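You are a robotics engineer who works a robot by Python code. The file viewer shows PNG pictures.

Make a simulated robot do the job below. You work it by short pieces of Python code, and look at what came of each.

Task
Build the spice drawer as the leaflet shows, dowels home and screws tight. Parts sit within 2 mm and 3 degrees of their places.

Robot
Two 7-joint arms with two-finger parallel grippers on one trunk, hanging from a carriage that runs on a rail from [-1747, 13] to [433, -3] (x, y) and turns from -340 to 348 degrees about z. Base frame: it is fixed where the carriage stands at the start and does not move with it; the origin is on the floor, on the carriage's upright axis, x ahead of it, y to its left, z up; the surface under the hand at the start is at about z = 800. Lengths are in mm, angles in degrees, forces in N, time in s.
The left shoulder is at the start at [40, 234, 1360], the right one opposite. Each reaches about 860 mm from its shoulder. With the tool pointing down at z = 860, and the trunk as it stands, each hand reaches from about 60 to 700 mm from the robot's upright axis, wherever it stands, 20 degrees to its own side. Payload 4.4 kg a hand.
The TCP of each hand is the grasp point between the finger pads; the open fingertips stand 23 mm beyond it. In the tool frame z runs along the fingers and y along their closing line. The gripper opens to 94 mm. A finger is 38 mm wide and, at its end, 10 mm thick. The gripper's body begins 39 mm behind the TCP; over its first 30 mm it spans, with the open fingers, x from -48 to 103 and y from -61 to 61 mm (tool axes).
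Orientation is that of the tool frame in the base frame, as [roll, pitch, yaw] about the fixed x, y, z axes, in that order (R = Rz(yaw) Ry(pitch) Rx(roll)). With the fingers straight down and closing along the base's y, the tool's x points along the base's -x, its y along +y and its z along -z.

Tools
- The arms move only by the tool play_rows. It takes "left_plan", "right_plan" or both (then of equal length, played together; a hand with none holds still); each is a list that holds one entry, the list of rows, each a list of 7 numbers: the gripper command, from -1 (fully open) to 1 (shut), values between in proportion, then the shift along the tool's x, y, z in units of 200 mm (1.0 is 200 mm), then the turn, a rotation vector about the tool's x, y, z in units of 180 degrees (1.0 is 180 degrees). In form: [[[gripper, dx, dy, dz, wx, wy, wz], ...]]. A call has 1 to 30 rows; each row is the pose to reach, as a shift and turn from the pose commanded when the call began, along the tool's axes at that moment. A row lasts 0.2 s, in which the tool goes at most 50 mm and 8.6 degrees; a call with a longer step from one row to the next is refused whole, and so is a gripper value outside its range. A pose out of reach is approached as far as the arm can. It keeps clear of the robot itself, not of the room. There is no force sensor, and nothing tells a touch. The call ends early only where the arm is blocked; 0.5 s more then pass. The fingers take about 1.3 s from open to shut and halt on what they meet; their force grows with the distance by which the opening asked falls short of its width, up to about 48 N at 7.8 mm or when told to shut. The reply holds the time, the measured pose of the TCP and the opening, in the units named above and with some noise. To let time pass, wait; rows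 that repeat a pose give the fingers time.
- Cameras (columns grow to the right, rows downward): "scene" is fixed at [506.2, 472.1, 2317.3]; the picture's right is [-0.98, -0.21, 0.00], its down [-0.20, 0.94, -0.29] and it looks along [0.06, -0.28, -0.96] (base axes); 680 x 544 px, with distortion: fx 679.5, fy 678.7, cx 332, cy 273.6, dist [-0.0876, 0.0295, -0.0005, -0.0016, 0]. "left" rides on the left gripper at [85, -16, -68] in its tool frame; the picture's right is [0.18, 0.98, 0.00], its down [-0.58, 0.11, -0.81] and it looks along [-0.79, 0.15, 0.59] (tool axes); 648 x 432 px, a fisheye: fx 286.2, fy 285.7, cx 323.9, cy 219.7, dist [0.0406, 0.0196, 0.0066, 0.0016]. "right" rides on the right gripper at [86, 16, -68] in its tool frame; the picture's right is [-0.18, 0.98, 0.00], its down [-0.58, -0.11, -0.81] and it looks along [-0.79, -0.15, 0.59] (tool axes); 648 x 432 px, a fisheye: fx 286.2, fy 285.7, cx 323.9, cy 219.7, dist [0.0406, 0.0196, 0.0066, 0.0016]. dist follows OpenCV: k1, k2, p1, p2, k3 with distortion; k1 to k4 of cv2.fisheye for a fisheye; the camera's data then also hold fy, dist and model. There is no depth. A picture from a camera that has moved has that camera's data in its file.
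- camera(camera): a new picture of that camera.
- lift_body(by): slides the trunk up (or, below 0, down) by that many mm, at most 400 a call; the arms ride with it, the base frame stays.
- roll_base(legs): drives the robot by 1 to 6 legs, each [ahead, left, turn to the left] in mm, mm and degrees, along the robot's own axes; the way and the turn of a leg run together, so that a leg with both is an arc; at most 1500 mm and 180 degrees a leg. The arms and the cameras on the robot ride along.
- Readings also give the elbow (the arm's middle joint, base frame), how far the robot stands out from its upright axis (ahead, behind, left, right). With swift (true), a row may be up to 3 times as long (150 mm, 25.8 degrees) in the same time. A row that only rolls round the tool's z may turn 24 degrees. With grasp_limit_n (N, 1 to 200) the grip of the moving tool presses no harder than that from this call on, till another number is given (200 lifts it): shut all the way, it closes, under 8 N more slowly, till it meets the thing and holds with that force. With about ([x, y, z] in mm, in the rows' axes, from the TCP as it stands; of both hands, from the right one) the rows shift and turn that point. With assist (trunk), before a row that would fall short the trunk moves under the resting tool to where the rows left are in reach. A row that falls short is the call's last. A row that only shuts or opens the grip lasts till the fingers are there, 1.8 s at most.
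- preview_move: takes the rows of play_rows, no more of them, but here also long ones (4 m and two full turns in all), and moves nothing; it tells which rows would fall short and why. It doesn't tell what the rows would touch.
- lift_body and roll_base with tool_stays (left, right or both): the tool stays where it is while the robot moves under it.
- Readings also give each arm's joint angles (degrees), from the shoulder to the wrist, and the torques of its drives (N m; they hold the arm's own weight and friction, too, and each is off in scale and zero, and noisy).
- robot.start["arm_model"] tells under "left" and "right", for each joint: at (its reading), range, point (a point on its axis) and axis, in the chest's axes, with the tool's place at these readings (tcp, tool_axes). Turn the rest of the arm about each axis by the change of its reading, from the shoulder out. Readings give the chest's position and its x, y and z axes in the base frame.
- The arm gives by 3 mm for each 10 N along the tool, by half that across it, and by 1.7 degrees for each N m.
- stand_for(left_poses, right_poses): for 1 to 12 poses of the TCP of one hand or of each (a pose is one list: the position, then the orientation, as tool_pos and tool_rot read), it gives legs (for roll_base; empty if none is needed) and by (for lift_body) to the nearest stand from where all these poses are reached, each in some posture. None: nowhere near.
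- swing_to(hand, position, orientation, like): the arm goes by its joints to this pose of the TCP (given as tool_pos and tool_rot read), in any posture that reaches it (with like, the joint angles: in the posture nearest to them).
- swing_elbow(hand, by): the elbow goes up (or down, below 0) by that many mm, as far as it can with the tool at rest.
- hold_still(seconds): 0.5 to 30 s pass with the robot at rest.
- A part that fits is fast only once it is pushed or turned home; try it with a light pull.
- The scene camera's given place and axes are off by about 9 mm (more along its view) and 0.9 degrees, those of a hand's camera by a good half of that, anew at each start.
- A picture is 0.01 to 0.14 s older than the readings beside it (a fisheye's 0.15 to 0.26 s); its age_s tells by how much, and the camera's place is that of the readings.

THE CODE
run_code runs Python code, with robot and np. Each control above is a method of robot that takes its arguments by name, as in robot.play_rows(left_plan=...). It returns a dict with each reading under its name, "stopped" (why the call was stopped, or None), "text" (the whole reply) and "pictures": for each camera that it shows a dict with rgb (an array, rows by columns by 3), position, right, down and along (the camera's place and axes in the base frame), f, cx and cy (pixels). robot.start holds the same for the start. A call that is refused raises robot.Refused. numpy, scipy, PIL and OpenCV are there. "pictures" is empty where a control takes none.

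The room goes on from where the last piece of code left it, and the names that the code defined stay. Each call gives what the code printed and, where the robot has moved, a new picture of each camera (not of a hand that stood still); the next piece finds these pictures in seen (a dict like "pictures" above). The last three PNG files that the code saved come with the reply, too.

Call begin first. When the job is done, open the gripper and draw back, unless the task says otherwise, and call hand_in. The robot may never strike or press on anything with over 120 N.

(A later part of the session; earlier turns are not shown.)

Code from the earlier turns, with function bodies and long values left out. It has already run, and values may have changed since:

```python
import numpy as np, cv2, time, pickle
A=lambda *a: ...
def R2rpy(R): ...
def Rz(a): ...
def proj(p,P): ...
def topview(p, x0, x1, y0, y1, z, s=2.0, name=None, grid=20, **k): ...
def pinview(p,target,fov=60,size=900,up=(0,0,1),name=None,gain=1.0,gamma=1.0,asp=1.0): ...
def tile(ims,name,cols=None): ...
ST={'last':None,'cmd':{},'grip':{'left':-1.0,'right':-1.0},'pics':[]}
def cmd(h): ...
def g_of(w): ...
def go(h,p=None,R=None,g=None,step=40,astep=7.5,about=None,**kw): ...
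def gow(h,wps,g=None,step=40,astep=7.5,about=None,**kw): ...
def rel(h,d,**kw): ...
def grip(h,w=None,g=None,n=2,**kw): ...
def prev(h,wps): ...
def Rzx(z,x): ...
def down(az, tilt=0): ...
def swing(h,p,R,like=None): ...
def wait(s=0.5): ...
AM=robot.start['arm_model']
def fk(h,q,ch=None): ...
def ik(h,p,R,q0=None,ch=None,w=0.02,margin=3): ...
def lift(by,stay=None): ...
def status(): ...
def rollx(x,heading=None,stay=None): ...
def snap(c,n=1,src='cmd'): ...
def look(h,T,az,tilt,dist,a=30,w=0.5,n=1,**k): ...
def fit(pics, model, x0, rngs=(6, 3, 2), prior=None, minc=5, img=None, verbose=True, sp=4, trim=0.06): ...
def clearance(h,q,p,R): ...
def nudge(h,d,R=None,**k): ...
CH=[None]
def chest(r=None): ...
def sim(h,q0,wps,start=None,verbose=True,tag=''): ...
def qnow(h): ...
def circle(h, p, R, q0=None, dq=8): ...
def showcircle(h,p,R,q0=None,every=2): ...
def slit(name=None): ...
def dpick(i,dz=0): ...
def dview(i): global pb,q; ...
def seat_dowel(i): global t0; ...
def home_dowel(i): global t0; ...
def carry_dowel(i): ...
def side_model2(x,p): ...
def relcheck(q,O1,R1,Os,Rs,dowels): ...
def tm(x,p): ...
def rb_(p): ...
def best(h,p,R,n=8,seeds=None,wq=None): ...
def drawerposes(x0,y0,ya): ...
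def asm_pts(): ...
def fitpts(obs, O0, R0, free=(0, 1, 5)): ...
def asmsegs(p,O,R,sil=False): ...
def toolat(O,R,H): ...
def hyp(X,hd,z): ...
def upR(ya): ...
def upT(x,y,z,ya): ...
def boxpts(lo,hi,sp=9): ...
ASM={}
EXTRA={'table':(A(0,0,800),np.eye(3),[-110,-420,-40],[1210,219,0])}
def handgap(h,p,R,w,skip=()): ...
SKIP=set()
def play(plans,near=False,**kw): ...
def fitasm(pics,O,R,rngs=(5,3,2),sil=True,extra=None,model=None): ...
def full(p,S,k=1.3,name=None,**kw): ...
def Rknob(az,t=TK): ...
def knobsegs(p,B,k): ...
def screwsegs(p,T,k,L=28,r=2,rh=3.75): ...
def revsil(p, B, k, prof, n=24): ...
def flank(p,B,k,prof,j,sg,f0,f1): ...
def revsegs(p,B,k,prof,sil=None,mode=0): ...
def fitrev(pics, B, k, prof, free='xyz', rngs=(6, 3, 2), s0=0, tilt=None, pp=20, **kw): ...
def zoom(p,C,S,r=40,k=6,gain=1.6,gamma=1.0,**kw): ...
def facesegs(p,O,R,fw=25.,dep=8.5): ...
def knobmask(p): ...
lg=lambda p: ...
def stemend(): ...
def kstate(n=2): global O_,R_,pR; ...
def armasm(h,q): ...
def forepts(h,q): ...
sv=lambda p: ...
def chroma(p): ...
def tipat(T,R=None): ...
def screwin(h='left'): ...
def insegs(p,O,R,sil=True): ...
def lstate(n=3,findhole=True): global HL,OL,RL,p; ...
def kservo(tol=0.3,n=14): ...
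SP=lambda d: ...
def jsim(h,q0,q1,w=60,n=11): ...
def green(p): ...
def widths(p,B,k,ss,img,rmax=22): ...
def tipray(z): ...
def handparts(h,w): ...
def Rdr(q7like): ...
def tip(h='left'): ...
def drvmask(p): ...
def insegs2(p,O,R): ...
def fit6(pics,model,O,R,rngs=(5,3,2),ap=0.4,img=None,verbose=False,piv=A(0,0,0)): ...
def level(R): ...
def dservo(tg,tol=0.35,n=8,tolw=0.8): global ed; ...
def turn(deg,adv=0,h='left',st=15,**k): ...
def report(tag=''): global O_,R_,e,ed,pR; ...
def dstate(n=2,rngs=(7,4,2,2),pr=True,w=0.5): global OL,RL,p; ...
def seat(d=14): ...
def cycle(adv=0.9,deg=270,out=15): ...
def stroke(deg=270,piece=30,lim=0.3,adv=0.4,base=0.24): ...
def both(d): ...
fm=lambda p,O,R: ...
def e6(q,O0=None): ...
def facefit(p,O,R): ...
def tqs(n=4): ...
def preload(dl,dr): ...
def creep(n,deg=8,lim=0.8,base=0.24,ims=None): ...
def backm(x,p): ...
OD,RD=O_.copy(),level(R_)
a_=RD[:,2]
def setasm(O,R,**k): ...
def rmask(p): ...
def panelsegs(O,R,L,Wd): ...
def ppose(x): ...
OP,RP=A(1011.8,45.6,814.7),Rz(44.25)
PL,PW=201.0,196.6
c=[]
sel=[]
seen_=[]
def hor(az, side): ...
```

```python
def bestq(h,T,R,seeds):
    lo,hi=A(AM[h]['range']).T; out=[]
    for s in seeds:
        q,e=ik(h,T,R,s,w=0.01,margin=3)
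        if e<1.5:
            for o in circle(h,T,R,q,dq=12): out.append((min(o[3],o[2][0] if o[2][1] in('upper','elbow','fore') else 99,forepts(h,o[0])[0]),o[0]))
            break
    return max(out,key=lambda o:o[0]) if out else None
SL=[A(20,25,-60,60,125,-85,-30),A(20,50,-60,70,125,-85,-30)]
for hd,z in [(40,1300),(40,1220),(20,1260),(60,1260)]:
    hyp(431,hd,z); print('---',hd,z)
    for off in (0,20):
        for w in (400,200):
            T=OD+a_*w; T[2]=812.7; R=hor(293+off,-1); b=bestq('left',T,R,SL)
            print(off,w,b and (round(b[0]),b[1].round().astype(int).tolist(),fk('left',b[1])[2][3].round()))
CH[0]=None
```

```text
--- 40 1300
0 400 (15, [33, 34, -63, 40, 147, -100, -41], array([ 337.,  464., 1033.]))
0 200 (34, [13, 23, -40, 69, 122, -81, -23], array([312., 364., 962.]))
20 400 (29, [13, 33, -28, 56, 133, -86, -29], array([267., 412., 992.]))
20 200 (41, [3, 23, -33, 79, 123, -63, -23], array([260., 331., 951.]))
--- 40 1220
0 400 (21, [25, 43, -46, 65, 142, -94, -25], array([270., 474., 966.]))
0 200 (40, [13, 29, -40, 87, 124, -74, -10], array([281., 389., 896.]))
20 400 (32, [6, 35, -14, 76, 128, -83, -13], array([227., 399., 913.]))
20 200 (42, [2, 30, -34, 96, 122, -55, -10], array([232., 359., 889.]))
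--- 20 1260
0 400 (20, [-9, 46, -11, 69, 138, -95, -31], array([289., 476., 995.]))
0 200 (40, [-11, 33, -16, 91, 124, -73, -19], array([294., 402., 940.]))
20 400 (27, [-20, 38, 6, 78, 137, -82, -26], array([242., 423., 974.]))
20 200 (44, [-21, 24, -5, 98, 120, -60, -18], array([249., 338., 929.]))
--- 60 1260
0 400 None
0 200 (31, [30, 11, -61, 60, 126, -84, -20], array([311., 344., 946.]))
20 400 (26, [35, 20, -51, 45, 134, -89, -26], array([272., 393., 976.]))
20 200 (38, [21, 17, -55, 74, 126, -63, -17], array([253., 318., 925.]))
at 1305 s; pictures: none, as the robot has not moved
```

```python
CH[0]=None
qL=sim('left',qnow('left'),[(A(600,380,1040),down(150,0)),(A(700,330,1100),down(140,-15))])
qR=sim('right',qnow('right'),[(A(960,150,1080),down(90,0))])
for hd,z in [(60,1409),(90,1409),(120,1409),(120,1300)]:
    hyp(431,hd,z)
    for h,q in (('left',qL),('right',qR)):
        P_,R_2,J=fk(h,q); print(hd,z,h,P_.round(),'elb',J[3].round(),'%.0f %s %s'%clearance(h,q,P_,R_2),handgap(h,P_,R_2,94)[0])
T=A(1003,252,813.2); R=hor(315,1)
q=sim('right',qR,[(A(800,450,1000),down(120,10)),(A(930,380,950),down(100,40)),(A(950,330,860),Rzx(Rz(315)@A(1,0,-0.4),Rz(45)@A(1,0,0))),(T+A(-45,45,0),R),(T,R)])
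print('push')
q=sim('right',qR,[(A(850,300,1050),down(120,0)),(A(1000,0,980),down(90,0)),(A(1008,-110,828),down(90,0)),(A(1008,0,828),down(90,0))])
CH[0]=None
```

```text
left [ 600.  380. 1040.] q [32, 43, -58, 122, 50, -99, -6] elb [ 294.  492. 1169.] clr 241 body/table e 0 mg 13
 left [ 700.  330. 1100.] q [56, 24, -75, 109, 61, -114, -1] elb [ 465.  488. 1218.] clr 304 body/table e 0 mg 1
 right [ 960.  150. 1080.] q [89, 41, -116, 101, -96, 64, 11] elb [ 984. -141. 1388.] clr 180 elbow/wall e 0 mg 25
60 1409 left [ 567.  404. 1101.] elb [ 292.  469. 1219.] 353 body table (208.1, 'finger', 'sideB')
60 1409 right [ 874.  327. 1081.] elb [ 999.   62. 1389.] 249 elbow endwall (179.0, 'finger', 'sideA')
90 1409 left [ 345.  417. 1101.] elb [  74.  335. 1219.] 353 elbow table (287.0, 'finger', 'sideB')
90 1409 right [ 649.  503. 1081.] elb [ 890.  337. 1389.] 358 elbow endwall (237.1, 'finger', 'sideA')
120 1409 left [ 146.  317. 1101.] elb [ -48.  111. 1219.] 333 body table (274.1, 'finger', 'screws')
120 1409 right [ 367.  544. 1081.] elb [ 658.  520. 1389.] 413 body table (339.5, 'finger', 'sideB')
120 1300 left [146. 317. 992.] elb [ -48.  111. 1110.] 228 elbow table (176.2, 'finger', 'table')
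120 1300 right [367. 544. 972.] elb [ 658.  520. 1280.] 337 body table (296.8, 'palm', 'sideB')
 right [ 800.  450. 1000.] q [92, 110, -117, 122, -102, 79, 14] elb [ 979.  240. 1281.] clr 269 elbow/endwall e 0 mg 19
 right [930. 380. 950.] q [86, 109, -127, 99, -88, 89, 10] elb [ 978.  244. 1287.] clr 241 body/table e 0 mg 20
 right [950. 330. 860.] q [67, 78, -146, 93, -96, 80, 96] elb [ 893.  394. 1241.] clr 133 body/table e 0 mg 1
 right [958. 297. 813.] q [47, 59, -145, 74, -80, 85, 93] elb [ 820.  419. 1139.] clr 86 body/table e 0 mg 1
 right [1003.  252.  813.] q [41, 61, -146, 73, -82, 79, 93] elb [ 838.  401. 1134.] clr 41 body/table e 0 mg 1
push
 right [ 850.  300. 1050.] q [75, 143, -108, 141, -105, 64, 0] elb [ 968.   34. 1361.] clr 258 elbow/endwall e 13 mg 1
 right [1000.    0.  980.] q [51, 146, -146, 115, -71, 20, -35] elb [ 932.   40. 1470.] clr 205 body/table e 51 mg 1
 right [1008. -110.  828.] q [78, 146, -146, 93, -84, 55, -31] elb [ 957.   -3. 1339.] clr 53 body/table e 188 mg 1
 right [1008.    0.  828.] q [81, 146, -146, 97, -89, 47, -24] elb [ 958.   -4. 1322.] clr 53 body/table e 149 mg 1
at 1305 s; pictures: none, as the robot has not moved
```

```python
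Rp=down(90); Sx=1008.6
W=[(A(1000,-40,940),down(100)),(A(Sx,-88,880),Rp),(A(Sx,-88,830),Rp),(A(Sx,22,830),Rp)]
sim('right',qnow('right'),W); prev('right',W)
go('right',*W[0],g=g_of(80),step=25); print(ST['last']['right_elbow'])
go('right',*W[1],step=20); print(ST['last']['right_elbow'])
go('right',*W[2],step=10); wait(0.5); p=snap('right',2)
full(p,panelsegs(OP,RP,PL,PW),2,'a.png');
```

```text
right [1000.  -40.  940.] q [76, 58, -124, 97, -108, 46, -12] elb [ 963. -265. 1337.] clr 73 elbow/wall e 0 mg 22
 right [1009.  -88.  880.] q [67, 58, -125, 88, -107, 37, -8] elb [ 954. -271. 1307.] clr 67 elbow/wall e 0 mg 22
 right [1009.  -88.  830.] q [61, 53, -124, 79, -105, 32, -10] elb [ 950. -245. 1273.] clr 55 body/table e 0 mg 23
 right [1009.   22.  830.] q [62, 40, -121, 72, -101, 38, -8] elb [ 952. -166. 1253.] clr 55 body/table e 0 mg 24
every row is in reach
right t=1306.6 pos [1001.1  -41.6  940. ] err [ 1.1 -1.6  0. ] rerr [ 0.2   0.03 -0.2 ] open 80.0 q [75, 60, -124, 98, -108, 45, -12] 
[961.1, -265.8, 1334.7]
right t=1307.8 pos [1009.2  -90.   878.9] err [ 0.6 -2.  -1.1] rerr [0.2 0.2 0. ] open 80.0 q [67, 59, -125, 88, -107, 36, -8] 
[957.8, -269.8, 1306.4]
right t=1309.4 pos [1008.7  -89.6  829.2] err [ 0.1 -1.6 -0.8] rerr [0.2 0.2 0.1] open 80.0 q [60, 53, -124, 79, -104, 31, -11]
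at 1310 s; pictures: scene, right, a.png
```

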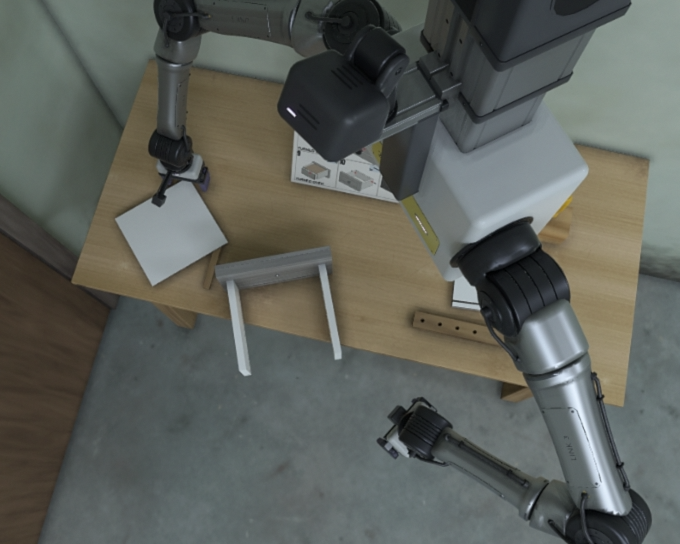

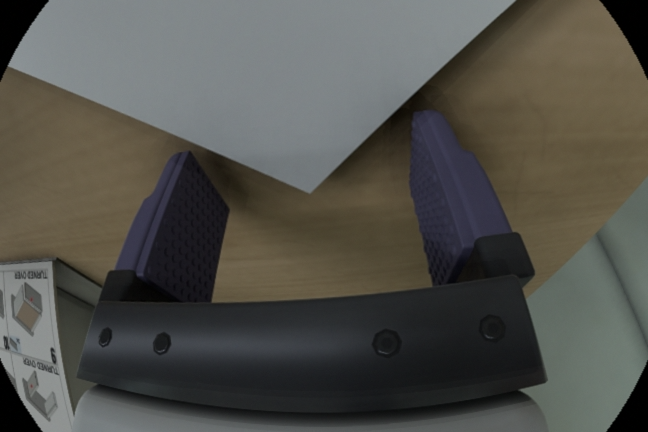

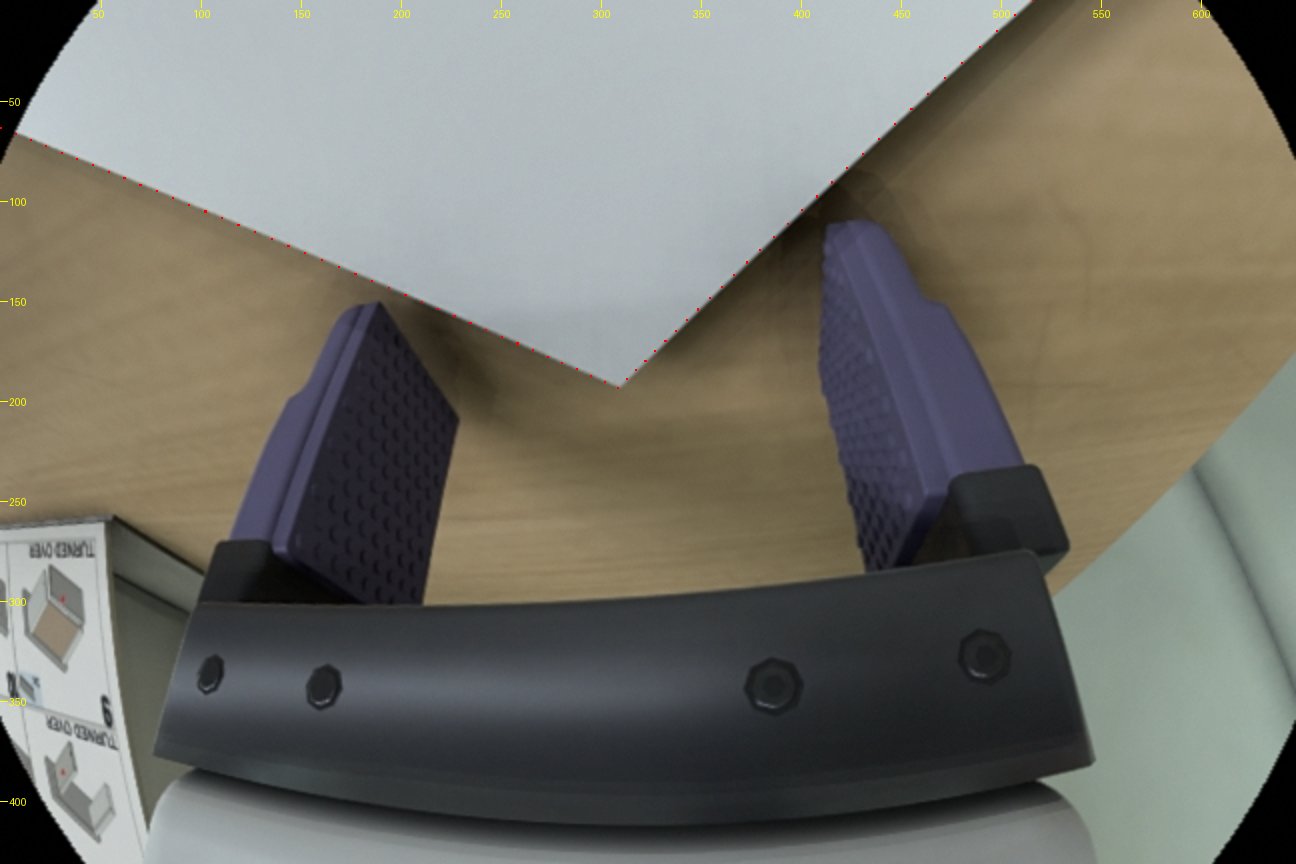

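```python
SKIP.add('panel')
go('right',A(Sx+1,-30,830),Rp,step=5); wait(0.5); p=snap('right',2); ps=snap('scene',2)
O1=OP+A(1,45,0)
x=fit([p],lambda x,p:panelsegs(O1+A(x[0],x[1],0),Rz(x[2])@RP,PL,PW),[0,0,0],rngs=(10,5,2))
tile([full(p,panelsegs(O1+A(x[0],x[1],0),Rz(x[2])@RP,PL,PW),1.3),topview(ps,780,1220,-150,280,810,s=1.3,grid=50)],'a.png');
```

```text
right t=1312.6 pos [1010.6  -32.3  830.2] err [ 1.  -2.3  0.2] rerr [0.2 0.1 0.1] open 79.6 q [62, 47, -123, 76, -102, 34, -9] 
fit [-1.8  -0.85  0.58] n 64 med px 0.16
at 1313 s; pictures: scene, right, a.png
```

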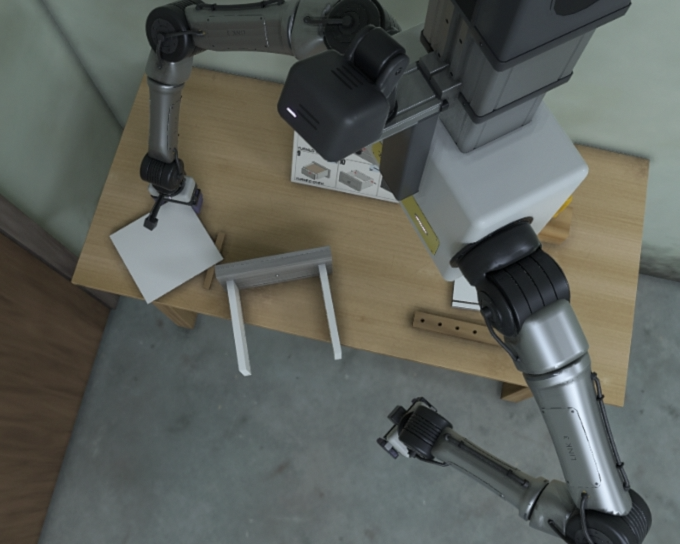

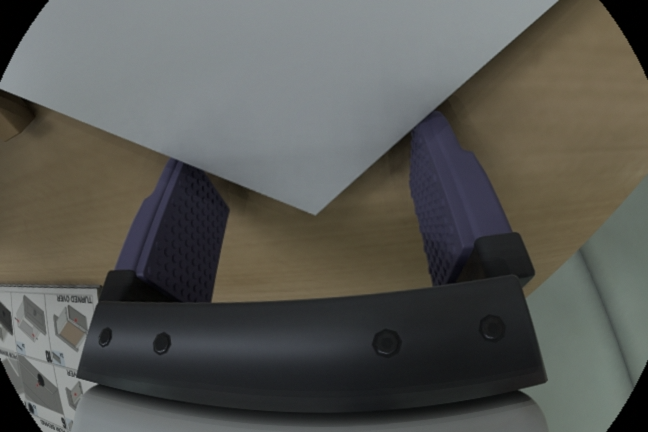

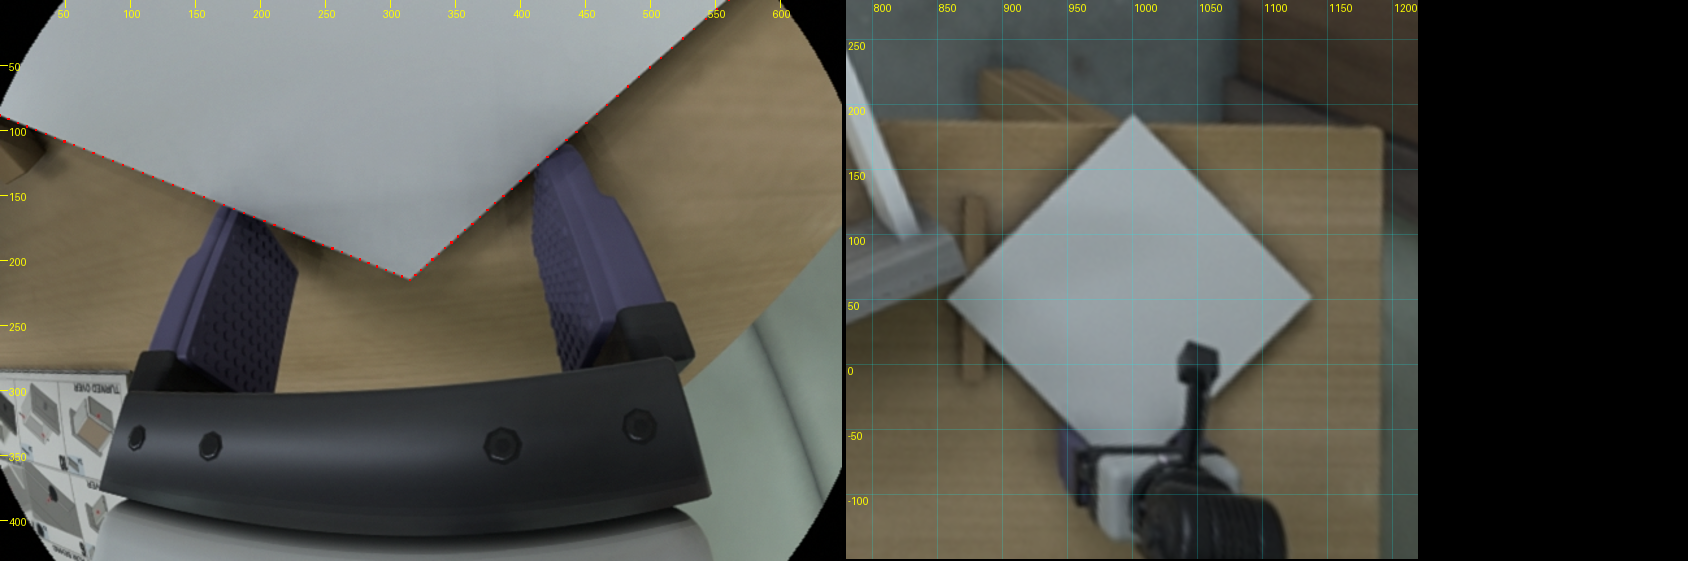

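```python
go('right',A(Sx+3,15,830),Rp,step=5); wait(0.5); p=snap('right',2)
O1=OP+A(1,89,0)
x=fit([p],lambda x,p:panelsegs(O1+A(x[0],x[1],0),Rz(x[2])@RP,PL,PW),[0,0,0],rngs=(10,5,2))
OP,RP=O1+A(x[0],x[1],0),Rz(x[2])@RP; EXTRA['panel']=(OP,RP,[-PL/2,-PW/2,-15],[PL/2,PW/2,0])
im0=full(p,panelsegs(OP,RP,PL,PW),1.3)
gow('right',[(A(Sx+3,5,832),Rp),(A(Sx,5,900),Rp)],step=12,near=True); SKIP.clear()
go('right',A(990,150,1000),down(90),quiet=True); wait(0.5); p=snap('right',2); ps=snap('scene',2)
tile([im0,full(p,panelsegs(OP,RP,PL,PW),1.3)],'a.png'); print(OP)
```

```text
right t=1315.4 pos [1012.7   15.   829.9] err [ 1.1  0.  -0.1] rerr [0.2 0.2 0.1] open 79.8 q [62, 42, -121, 72, -100, 37, -9] 
fit [-0.23  0.13  0.93] n 63 med px 0.18
right t=1317.7 pos [1009.2    2.3  899.8] err [ 0.6 -2.7 -0.2] rerr [0.2 0.1 0.1] open 79.9 q [71, 50, -123, 87, -104, 42, -3] 
[1012.57  134.73  814.7 ]
at 1320 s; pictures: scene, right, a.png
```

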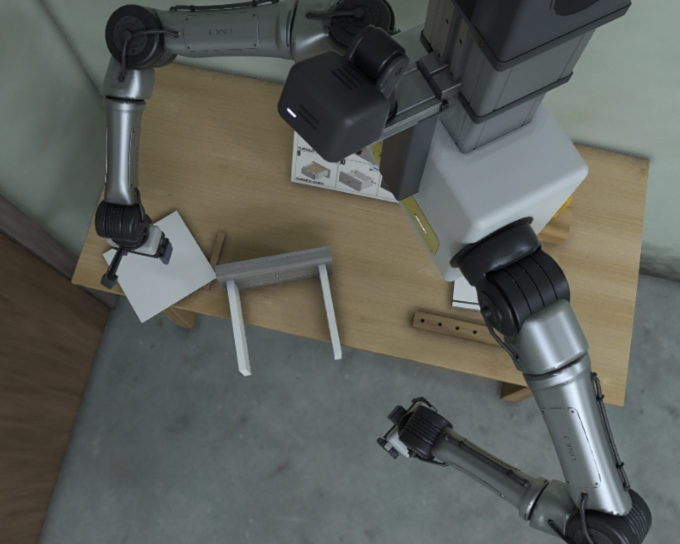

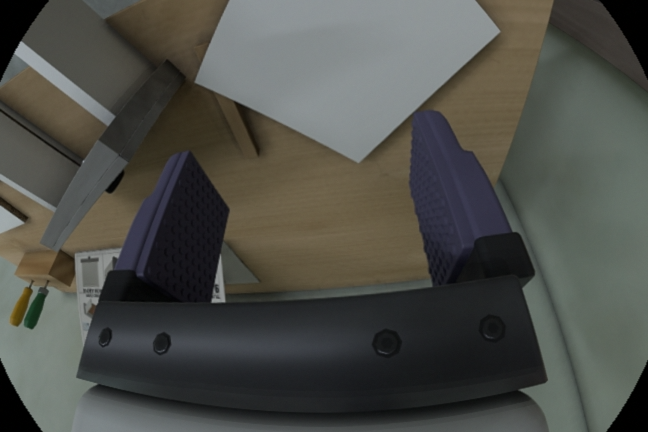

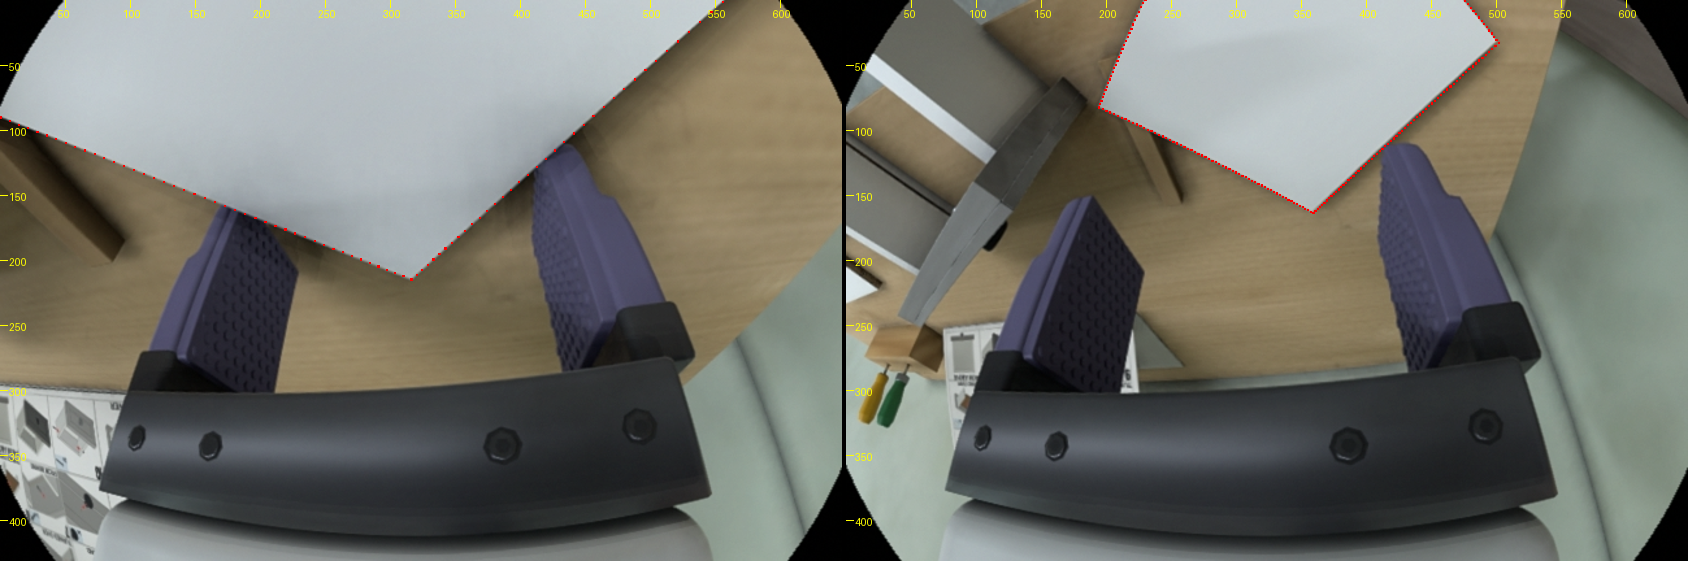

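```python
go('left',A(640,380,1075),down(145,0),quiet=True); go('right',A(960,160,1090),down(90,0),quiet=True)
qL,qR=qnow('left'),qnow('right')
for hd,z in [(60,1409),(90,1409),(120,1409),(120,1300)]:
    hyp(429,hd,z)
    for h,q in (('left',qL),('right',qR)):
        P_,R_2,J=fk(h,q); c=clearance(h,q,P_,R_2); g=handgap(h,P_,R_2,94)[0]; print(hd,z,h,P_.round(),'elb',J[3].round(),'%.0f %s %s'%c,g); assert c[0]>80 and g[0]>60
CH[0]=None
rollx(430,120); lift(1300-chest()[0][2]); status()
```

```text
60 1409 left [ 494.  431. 1072.] elb [ 172.  433. 1177.] 342 body table (209.8, 'finger', 'sideB')
60 1409 right [ 873.  329. 1088.] elb [ 998.   62. 1393.] 250 elbow endwall (185.9, 'finger', 'sideA')
90 1409 left [ 268.  404. 1072.] elb [ -13.  245. 1177.] 296 elbow table (278.8, 'finger', 'table')
90 1409 right [ 647.  506. 1088.] elb [ 888.  337. 1393.] 360 elbow endwall (245.2, 'finger', 'sideA')
120 1409 left [  85.  269. 1072.] elb [ -78.   -9. 1177.] 295 elbow drivers (236.9, 'finger', 'screws')
120 1409 right [ 363.  546. 1088.] elb [ 656.  520. 1393.] 420 body table (347.0, 'finger', 'sideB')
120 1300 left [ 85. 269. 963.] elb [ -78.   -9. 1068.] 186 elbow table (139.0, 'finger', 'rack')
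120 1300 right [363. 546. 979.] elb [ 656.  520. 1284.] 344 body table (303.5, 'palm', 'sideB')
robot [434.3, -6.3, 120.4] chest [428.7, -5.1, 1411.5] None
chest [428.6, -3.8, 1300.8] None
left t=1328.1 pos [ 83.1 268.9 964.4] err [0. 0. 0.] rerr [0. 0. 0.] open 93.8 q [39, 38, -58, 118, 54, -103, -10] 
   elbow [-79.8, -11.2, 1070.7] tq [13.43, 3.72, 8.46, 5.18, -0.34, -0.09, 0.17]
right t=1328.1 pos [359.1 547.2 981. ] err [0. 0. 0.] rerr [0. 0. 0.] open 79.9 q [90, 41, -116, 100, -95, 64, 11] 
   elbow [653.9, 522.0, 1284.8] tq [16.51, -3.44, 6.62, -1.37, 0.13, -0.49, -0.2]
robot [434.2, -6.3, 120.3] chest [428.6, -3.8, 1300.8]
at 1328 s; pictures: scene, right, left
```

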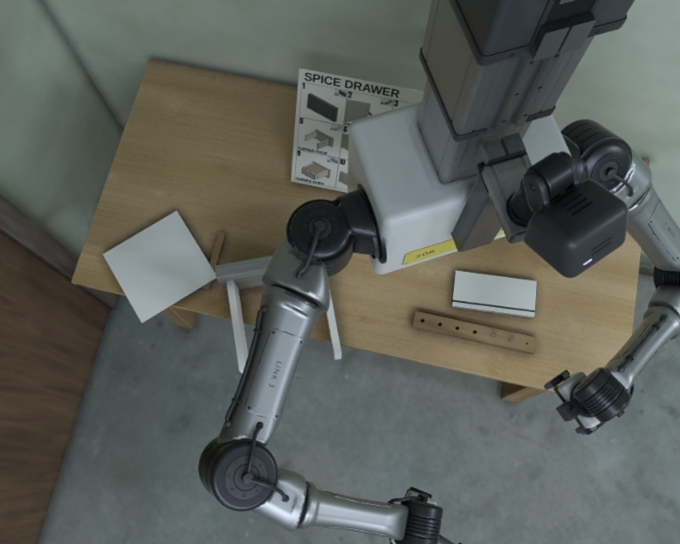

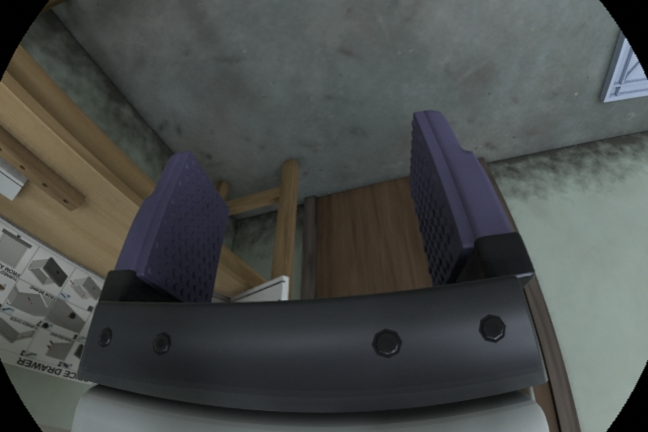

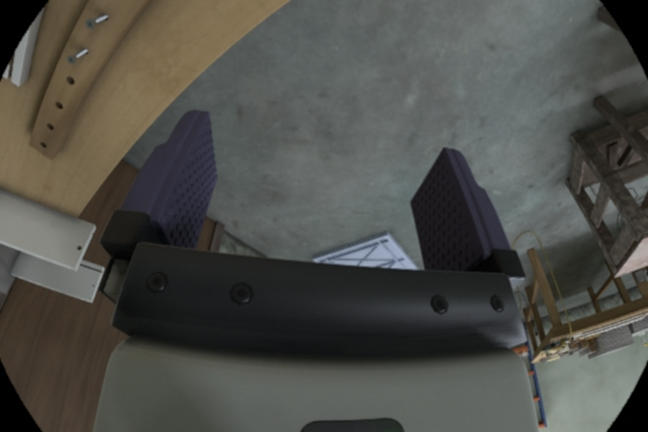

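```python
import inspect
status()
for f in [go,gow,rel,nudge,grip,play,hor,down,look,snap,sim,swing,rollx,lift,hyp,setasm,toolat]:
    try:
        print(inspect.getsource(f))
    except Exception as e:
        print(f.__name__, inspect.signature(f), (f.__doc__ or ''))
```

```text
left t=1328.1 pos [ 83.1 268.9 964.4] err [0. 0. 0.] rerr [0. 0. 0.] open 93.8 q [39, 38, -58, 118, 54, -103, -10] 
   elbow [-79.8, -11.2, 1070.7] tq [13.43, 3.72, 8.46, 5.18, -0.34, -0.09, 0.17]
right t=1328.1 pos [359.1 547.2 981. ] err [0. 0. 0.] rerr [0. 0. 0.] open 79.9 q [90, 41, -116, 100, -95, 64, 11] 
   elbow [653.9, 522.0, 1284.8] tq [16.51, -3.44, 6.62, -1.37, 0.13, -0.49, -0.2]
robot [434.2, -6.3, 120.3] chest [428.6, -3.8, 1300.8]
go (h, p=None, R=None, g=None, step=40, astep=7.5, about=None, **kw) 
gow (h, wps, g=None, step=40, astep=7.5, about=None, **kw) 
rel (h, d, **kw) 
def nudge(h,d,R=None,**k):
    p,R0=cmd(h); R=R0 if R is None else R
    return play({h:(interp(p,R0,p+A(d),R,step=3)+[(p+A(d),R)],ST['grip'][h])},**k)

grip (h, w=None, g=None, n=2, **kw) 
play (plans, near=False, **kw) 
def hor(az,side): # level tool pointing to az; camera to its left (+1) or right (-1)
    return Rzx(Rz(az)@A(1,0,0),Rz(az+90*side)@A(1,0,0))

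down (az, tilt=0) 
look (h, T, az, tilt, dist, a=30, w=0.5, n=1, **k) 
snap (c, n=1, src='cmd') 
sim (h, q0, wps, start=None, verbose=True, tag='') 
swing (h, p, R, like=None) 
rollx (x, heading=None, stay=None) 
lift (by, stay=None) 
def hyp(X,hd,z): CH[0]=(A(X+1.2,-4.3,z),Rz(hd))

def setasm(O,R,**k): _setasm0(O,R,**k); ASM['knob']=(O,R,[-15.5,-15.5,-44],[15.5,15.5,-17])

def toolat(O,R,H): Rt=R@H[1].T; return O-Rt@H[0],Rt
at 1328 s; pictures: none, as the robot has not moved
```

```python
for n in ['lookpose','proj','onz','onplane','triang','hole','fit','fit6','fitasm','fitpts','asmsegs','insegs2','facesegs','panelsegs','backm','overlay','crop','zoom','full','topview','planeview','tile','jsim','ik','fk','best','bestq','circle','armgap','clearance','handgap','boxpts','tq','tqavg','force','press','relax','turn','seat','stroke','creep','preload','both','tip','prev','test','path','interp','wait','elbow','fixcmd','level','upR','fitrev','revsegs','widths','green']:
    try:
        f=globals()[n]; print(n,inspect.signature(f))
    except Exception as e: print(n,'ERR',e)
print(EXTRA.keys()); print({k:(np.round(v[0],1),v[2],v[3]) for k,v in ASM.items()})
ps=snap('scene'); 
print(type(ps), ps.keys() if isinstance(ps,dict) else len(ps))
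from PIL import Image
Image.fromarray(ps['rgb']).resize((1360,1088)).save('s.png')
```

```text
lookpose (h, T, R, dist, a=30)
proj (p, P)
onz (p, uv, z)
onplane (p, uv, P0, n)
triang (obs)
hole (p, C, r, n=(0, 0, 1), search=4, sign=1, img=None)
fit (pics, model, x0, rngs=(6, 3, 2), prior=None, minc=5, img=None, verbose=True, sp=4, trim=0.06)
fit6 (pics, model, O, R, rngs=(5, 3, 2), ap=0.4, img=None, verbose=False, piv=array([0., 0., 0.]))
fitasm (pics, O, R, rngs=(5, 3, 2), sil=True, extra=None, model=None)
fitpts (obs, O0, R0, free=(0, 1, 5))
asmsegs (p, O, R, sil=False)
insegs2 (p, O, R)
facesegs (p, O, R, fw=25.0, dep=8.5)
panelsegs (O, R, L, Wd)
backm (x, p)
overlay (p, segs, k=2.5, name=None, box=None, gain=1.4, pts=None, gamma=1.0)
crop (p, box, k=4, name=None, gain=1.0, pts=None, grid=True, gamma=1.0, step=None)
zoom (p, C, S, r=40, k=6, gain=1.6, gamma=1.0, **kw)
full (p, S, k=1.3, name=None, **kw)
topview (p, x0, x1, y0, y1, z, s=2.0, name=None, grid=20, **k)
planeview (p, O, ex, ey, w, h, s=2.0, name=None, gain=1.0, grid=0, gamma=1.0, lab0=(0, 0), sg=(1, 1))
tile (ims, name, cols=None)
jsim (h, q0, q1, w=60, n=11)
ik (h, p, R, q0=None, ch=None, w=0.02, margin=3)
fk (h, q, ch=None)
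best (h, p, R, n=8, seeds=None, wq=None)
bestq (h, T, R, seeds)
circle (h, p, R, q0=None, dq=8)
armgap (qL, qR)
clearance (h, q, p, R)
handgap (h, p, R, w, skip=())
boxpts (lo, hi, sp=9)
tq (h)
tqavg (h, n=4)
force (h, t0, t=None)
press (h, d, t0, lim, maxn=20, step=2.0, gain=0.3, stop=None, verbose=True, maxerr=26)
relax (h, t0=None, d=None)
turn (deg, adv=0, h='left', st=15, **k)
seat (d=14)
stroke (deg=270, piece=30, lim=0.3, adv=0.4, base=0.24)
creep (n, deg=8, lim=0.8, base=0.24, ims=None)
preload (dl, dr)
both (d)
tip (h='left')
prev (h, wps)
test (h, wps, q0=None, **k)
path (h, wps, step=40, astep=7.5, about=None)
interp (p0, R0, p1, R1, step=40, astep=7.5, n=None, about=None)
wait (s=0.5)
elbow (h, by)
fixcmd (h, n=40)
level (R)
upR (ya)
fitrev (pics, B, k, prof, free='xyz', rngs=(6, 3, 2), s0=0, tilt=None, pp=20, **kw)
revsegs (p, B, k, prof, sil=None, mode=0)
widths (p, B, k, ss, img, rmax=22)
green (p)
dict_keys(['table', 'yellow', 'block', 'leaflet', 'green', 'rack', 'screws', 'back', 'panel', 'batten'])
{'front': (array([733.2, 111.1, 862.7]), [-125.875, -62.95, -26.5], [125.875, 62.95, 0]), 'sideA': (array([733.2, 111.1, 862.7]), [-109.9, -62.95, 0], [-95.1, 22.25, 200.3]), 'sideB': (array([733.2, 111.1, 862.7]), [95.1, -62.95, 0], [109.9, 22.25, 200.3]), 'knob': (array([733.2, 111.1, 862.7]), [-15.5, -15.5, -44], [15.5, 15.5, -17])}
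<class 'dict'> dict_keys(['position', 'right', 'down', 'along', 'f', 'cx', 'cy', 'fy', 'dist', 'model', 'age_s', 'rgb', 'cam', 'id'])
at 1328 s; pictures: s.png
```

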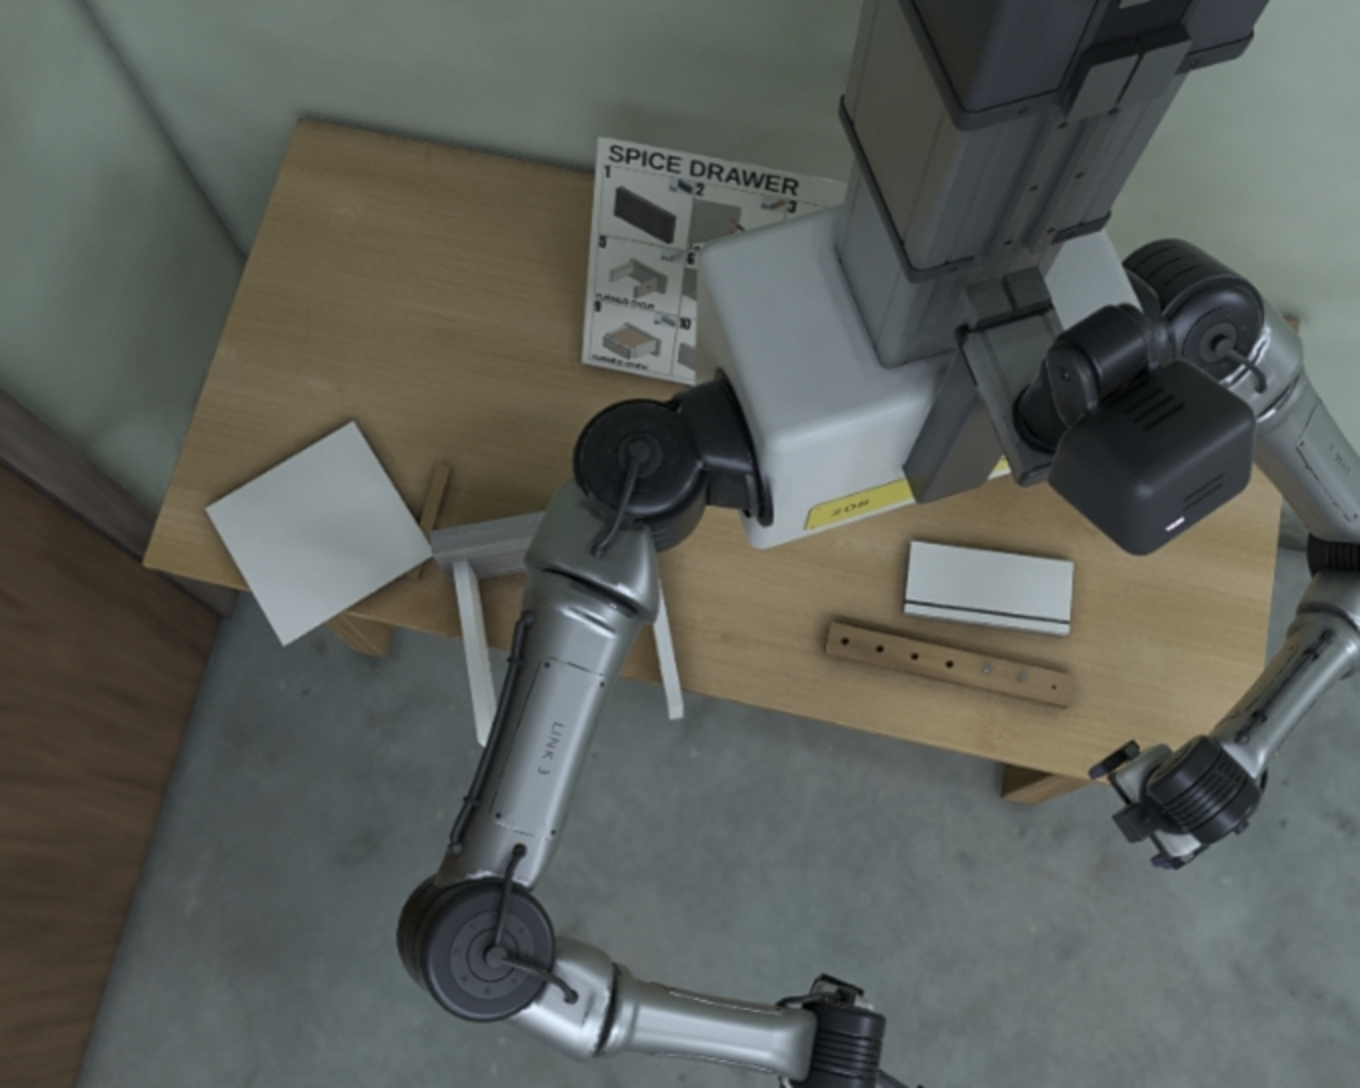

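```python
print(OP,R2rpy(RP))
RG=hor(315,1)
G=A(1007.4,252.4,813.2)
pre=G+Rz(135)@A(70,0,0)
wps=[(A(600,520,1000),down(140,10)),(A(800,450,1000),down(120,10)),(A(930,380,950),down(100,40)),(A(950,330,860),Rzx(Rz(315)@A(1,0,-0.4),Rz(45)@A(1,0,0))),(pre,RG)]
print(R2rpy(cmd('right')[1]))
r=sim('right',qnow('right'),wps)
print(prev('right',wps))
```

```text
[1012.57  134.73  814.7 ] [ 0.    0.   45.18]
[-179.9   -0.1  170.4]
 right [ 600.  520. 1000.] q [96, 75, -122, 118, -97, 75, 24] elb [ 856.  434. 1297.] clr 345 body/table e 0 mg 25
 right [ 800.  450. 1000.] q [94, 111, -119, 122, -103, 80, 14] elb [ 976.  236. 1277.] clr 272 elbow/endwall e 0 mg 21
 right [930. 380. 950.] q [88, 110, -129, 99, -89, 90, 9] elb [ 975.  240. 1284.] clr 241 body/table e 0 mg 18
 right [950. 330. 860.] q [67, 79, -146, 92, -96, 79, 96] elb [ 889.  395. 1241.] clr 133 body/table e 0 mg 1
 right [958. 302. 813.] q [46, 59, -145, 72, -80, 85, 92] elb [ 815.  420. 1139.] clr 91 body/table e 0 mg 1
every row is in reach
{'stopped': None, 'text': 'every row is in reach', 'every row is in reach': '', 'pictures': {}}
at 1328 s; pictures: scene
```

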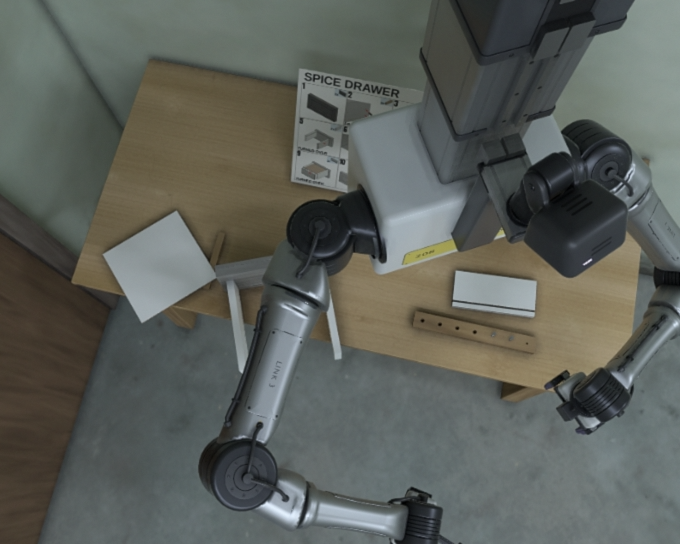

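```python
r=gow('right',wps[:3])
status()
```

```text
right t=1332.2 pos [930.1 381.  947.2] err [ 0.1  1.  -2.8] rerr [-0.46  0.31  0.08] open 79.9 q [90, 110, -130, 98, -89, 90, 9] 
left t=1332.2 pos [ 84.5 269.4 963.8] err [ 1.4  0.5 -0.6] rerr [0. 0. 0.] open 93.8 q [39, 38, -58, 118, 54, -103, -10] 
   elbow [-76.5, -14.4, 1067.0] tq [13.95, 3.79, 8.79, 4.95, -0.31, -0.26, 0.27]
right t=1332.2 pos [930.1 381.  947.2] err [ 0.1  1.  -2.8] rerr [-0.46  0.31  0.08] open 79.9 q [90, 110, -130, 98, -89, 90, 9] 
   elbow [973.2, 240.5, 1280.0] tq [-0.11, -3.08, 5.12, -0.65, 0.24, 0.32, -0.22]
robot [434.3, -6.3, 120.3] chest [430.0, -2.8, 1302.2]
at 1332 s; pictures: scene, right
```

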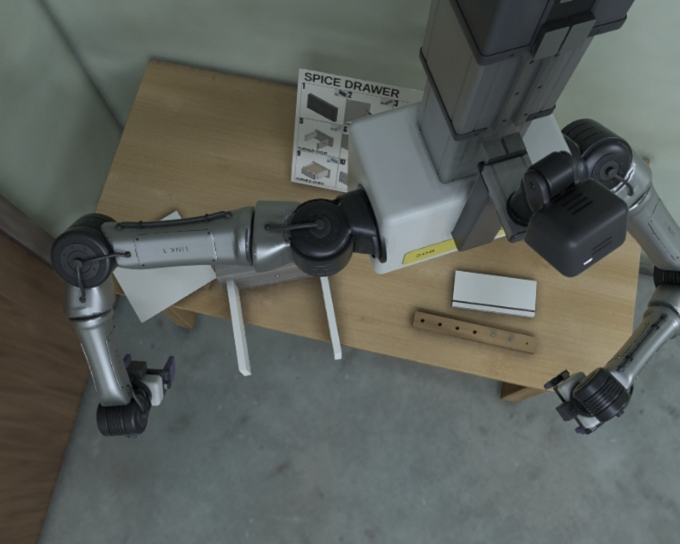

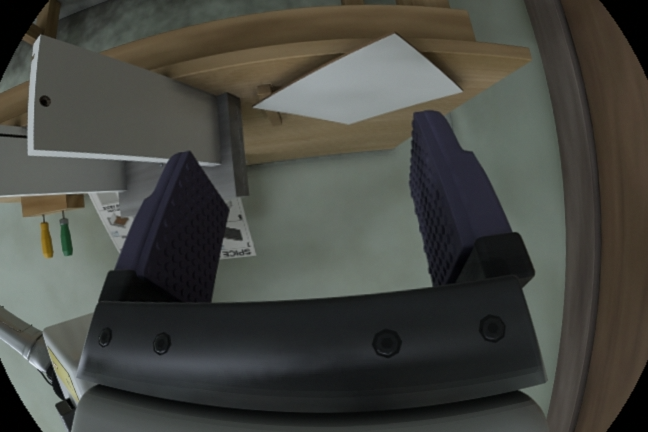

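```python
r=sim('right',qnow('right'),wps[3:]+[(G,RG)])
showcircle('right',pre,RG)
showcircle('right',G,RG)
```

```text
right [950. 330. 860.] q [67, 78, -146, 92, -96, 79, 96] elb [ 889.  397. 1242.] clr 133 body/table e 0 mg 1
 right [958. 302. 813.] q [46, 59, -145, 72, -80, 85, 92] elb [ 815.  421. 1139.] clr 91 body/table e 0 mg 1
 right [1007.  252.  813.] q [39, 61, -146, 72, -81, 78, 92] elb [ 835.  401. 1133.] clr 42 body/table e 0 mg 1
   [46, 59, -145, 72, -80, 85, 92] [ 815.  421. 1139.] 91 body/table mg 2
   [39, 63, -131, 72, -87, 91, 93] [ 839.  402. 1140.] 91 body/table mg 16
   [28, 66, -112, 72, -95, 97, 93] [ 861.  379. 1138.] 91 body/table mg 18
   [15, 67, -94, 72, -103, 103, 92] [ 877.  356. 1133.] 91 body/table mg 12
   [3, 67, -75, 72, -110, 108, 90] [ 889.  333. 1126.] 91 body/table mg 7
   [-7, 65, -59, 72, -117, 113, 88] [ 898.  310. 1117.] 91 body/table mg 2
   [39, 61, -145, 72, -82, 78, 93] [ 836.  400. 1134.] 42 body/table mg 2
   [32, 65, -132, 72, -89, 83, 93] [ 857.  383. 1138.] 42 body/table mg 15
   [21, 68, -113, 72, -96, 89, 93] [ 878.  361. 1140.] 42 body/table mg 26
   [8, 69, -94, 72, -103, 95, 92] [ 893.  339. 1139.] 42 body/table mg 20
   [-4, 68, -76, 72, -110, 100, 90] [ 905.  316. 1136.] 42 body/table mg 15
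   [-16, 66, -57, 72, -117, 105, 88] [ 915.  290. 1130.] 42 body/table mg 10
   [-26, 63, -39, 72, -127, 111, 84] [ 922.  260. 1121.] 42 body/table mg 4
at 1332 s; pictures: none, as the robot has not moved
```

```python
P1=G+Rz(135)@A(90,0,0)+A(0,0,25)
q1=ik('right',P1,RG,A(25,66,-112,72,-95,97,93))
print(q1)
jsim('right',qnow('right'),q1[0] if isinstance(q1,tuple) else q1,w=80)
```

```text
(array([  30.34,   69.38, -110.42,   78.02,  -96.44,  101.69,   94.68]), np.float64(0.0015535555405444376))
[930. 382. 947.] wr [ 913.  485. 1071.] elb [ 976.  243. 1281.] 240 body table (131.9, 'finger', 'sideA')
[942. 386. 949.] wr [ 910.  496. 1064.] elb [ 969.  267. 1290.] 241 body table (144.7, 'finger', 'sideA')
[951. 389. 949.] wr [ 904.  505. 1052.] elb [ 960.  292. 1294.] 239 body table (152.0, 'finger', 'sideA')
[957. 392. 945.] wr [ 897.  511. 1036.] elb [ 950.  315. 1292.] 235 body table (151.3, 'palm', 'sideA')
[959. 393. 937.] wr [ 888.  515. 1016.] elb [ 938.  336. 1285.] 227 body table (141.1, 'palm', 'sideA')
[960. 391. 926.] wr [878. 514. 992.] elb [ 926.  355. 1273.] 215 body table (131.4, 'palm', 'sideA')
[958. 386. 912.] wr [867. 509. 965.] elb [ 914.  370. 1257.] 200 body table (121.5, 'palm', 'sideA')
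[955. 376. 896.] wr [857. 498. 935.] elb [ 902.  380. 1236.] 182 body table (108.1, 'finger', 'panel')
[952. 361. 877.] wr [847. 482. 903.] elb [ 890.  387. 1213.] 159 body table (91.2, 'finger', 'panel')
[948. 342. 858.] wr [837. 459. 870.] elb [ 879.  387. 1187.] 134 body table (73.6, 'finger', 'panel')
[944. 316. 838.] wr [829. 431. 838.] elb [ 870.  383. 1159.] 106 body table (55.3, 'finger', 'panel')
at 1332 s; pictures: none, as the robot has not moved
```

```python
r=swing('right',P1,RG,like=list(q1[0]))
status()
p=snap('right')
full(p,panelsegs(OP,RP,PL,PW),k=2,name='a.png')
```

```text
right t=1335.0 pos [942.7 315.3 838. ] err [-1.06 -0.74 -0.2 ] rerr [-0.  -0.   0.1] open 79.9 q [30, 70, -109, 78, -97, 102, 95] 
left t=1335.0 pos [ 84.4 269.4 963.9] err [ 1.3  0.5 -0.5] rerr [0. 0. 0.] open 93.8 q [39, 38, -58, 118, 54, -103, -10] 
   elbow [-79.3, -8.5, 1071.5] tq [13.84, 4.34, 8.53, 5.15, -0.25, -0.21, 0.26]
right t=1335.0 pos [942.7 315.3 838. ] err [-1.06 -0.74 -0.2 ] rerr [-0.  -0.   0.1] open 79.9 q [30, 70, -109, 78, -97, 102, 95] 
   elbow [872.7, 379.6, 1158.4] tq [4.82, 12.31, 0.35, -1.33, 0.46, 0.56, -0.34]
robot [434.3, -6.3, 120.3] chest [428.7, -2.3, 1300.5]
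at 1335 s; pictures: scene, right, a.png
```

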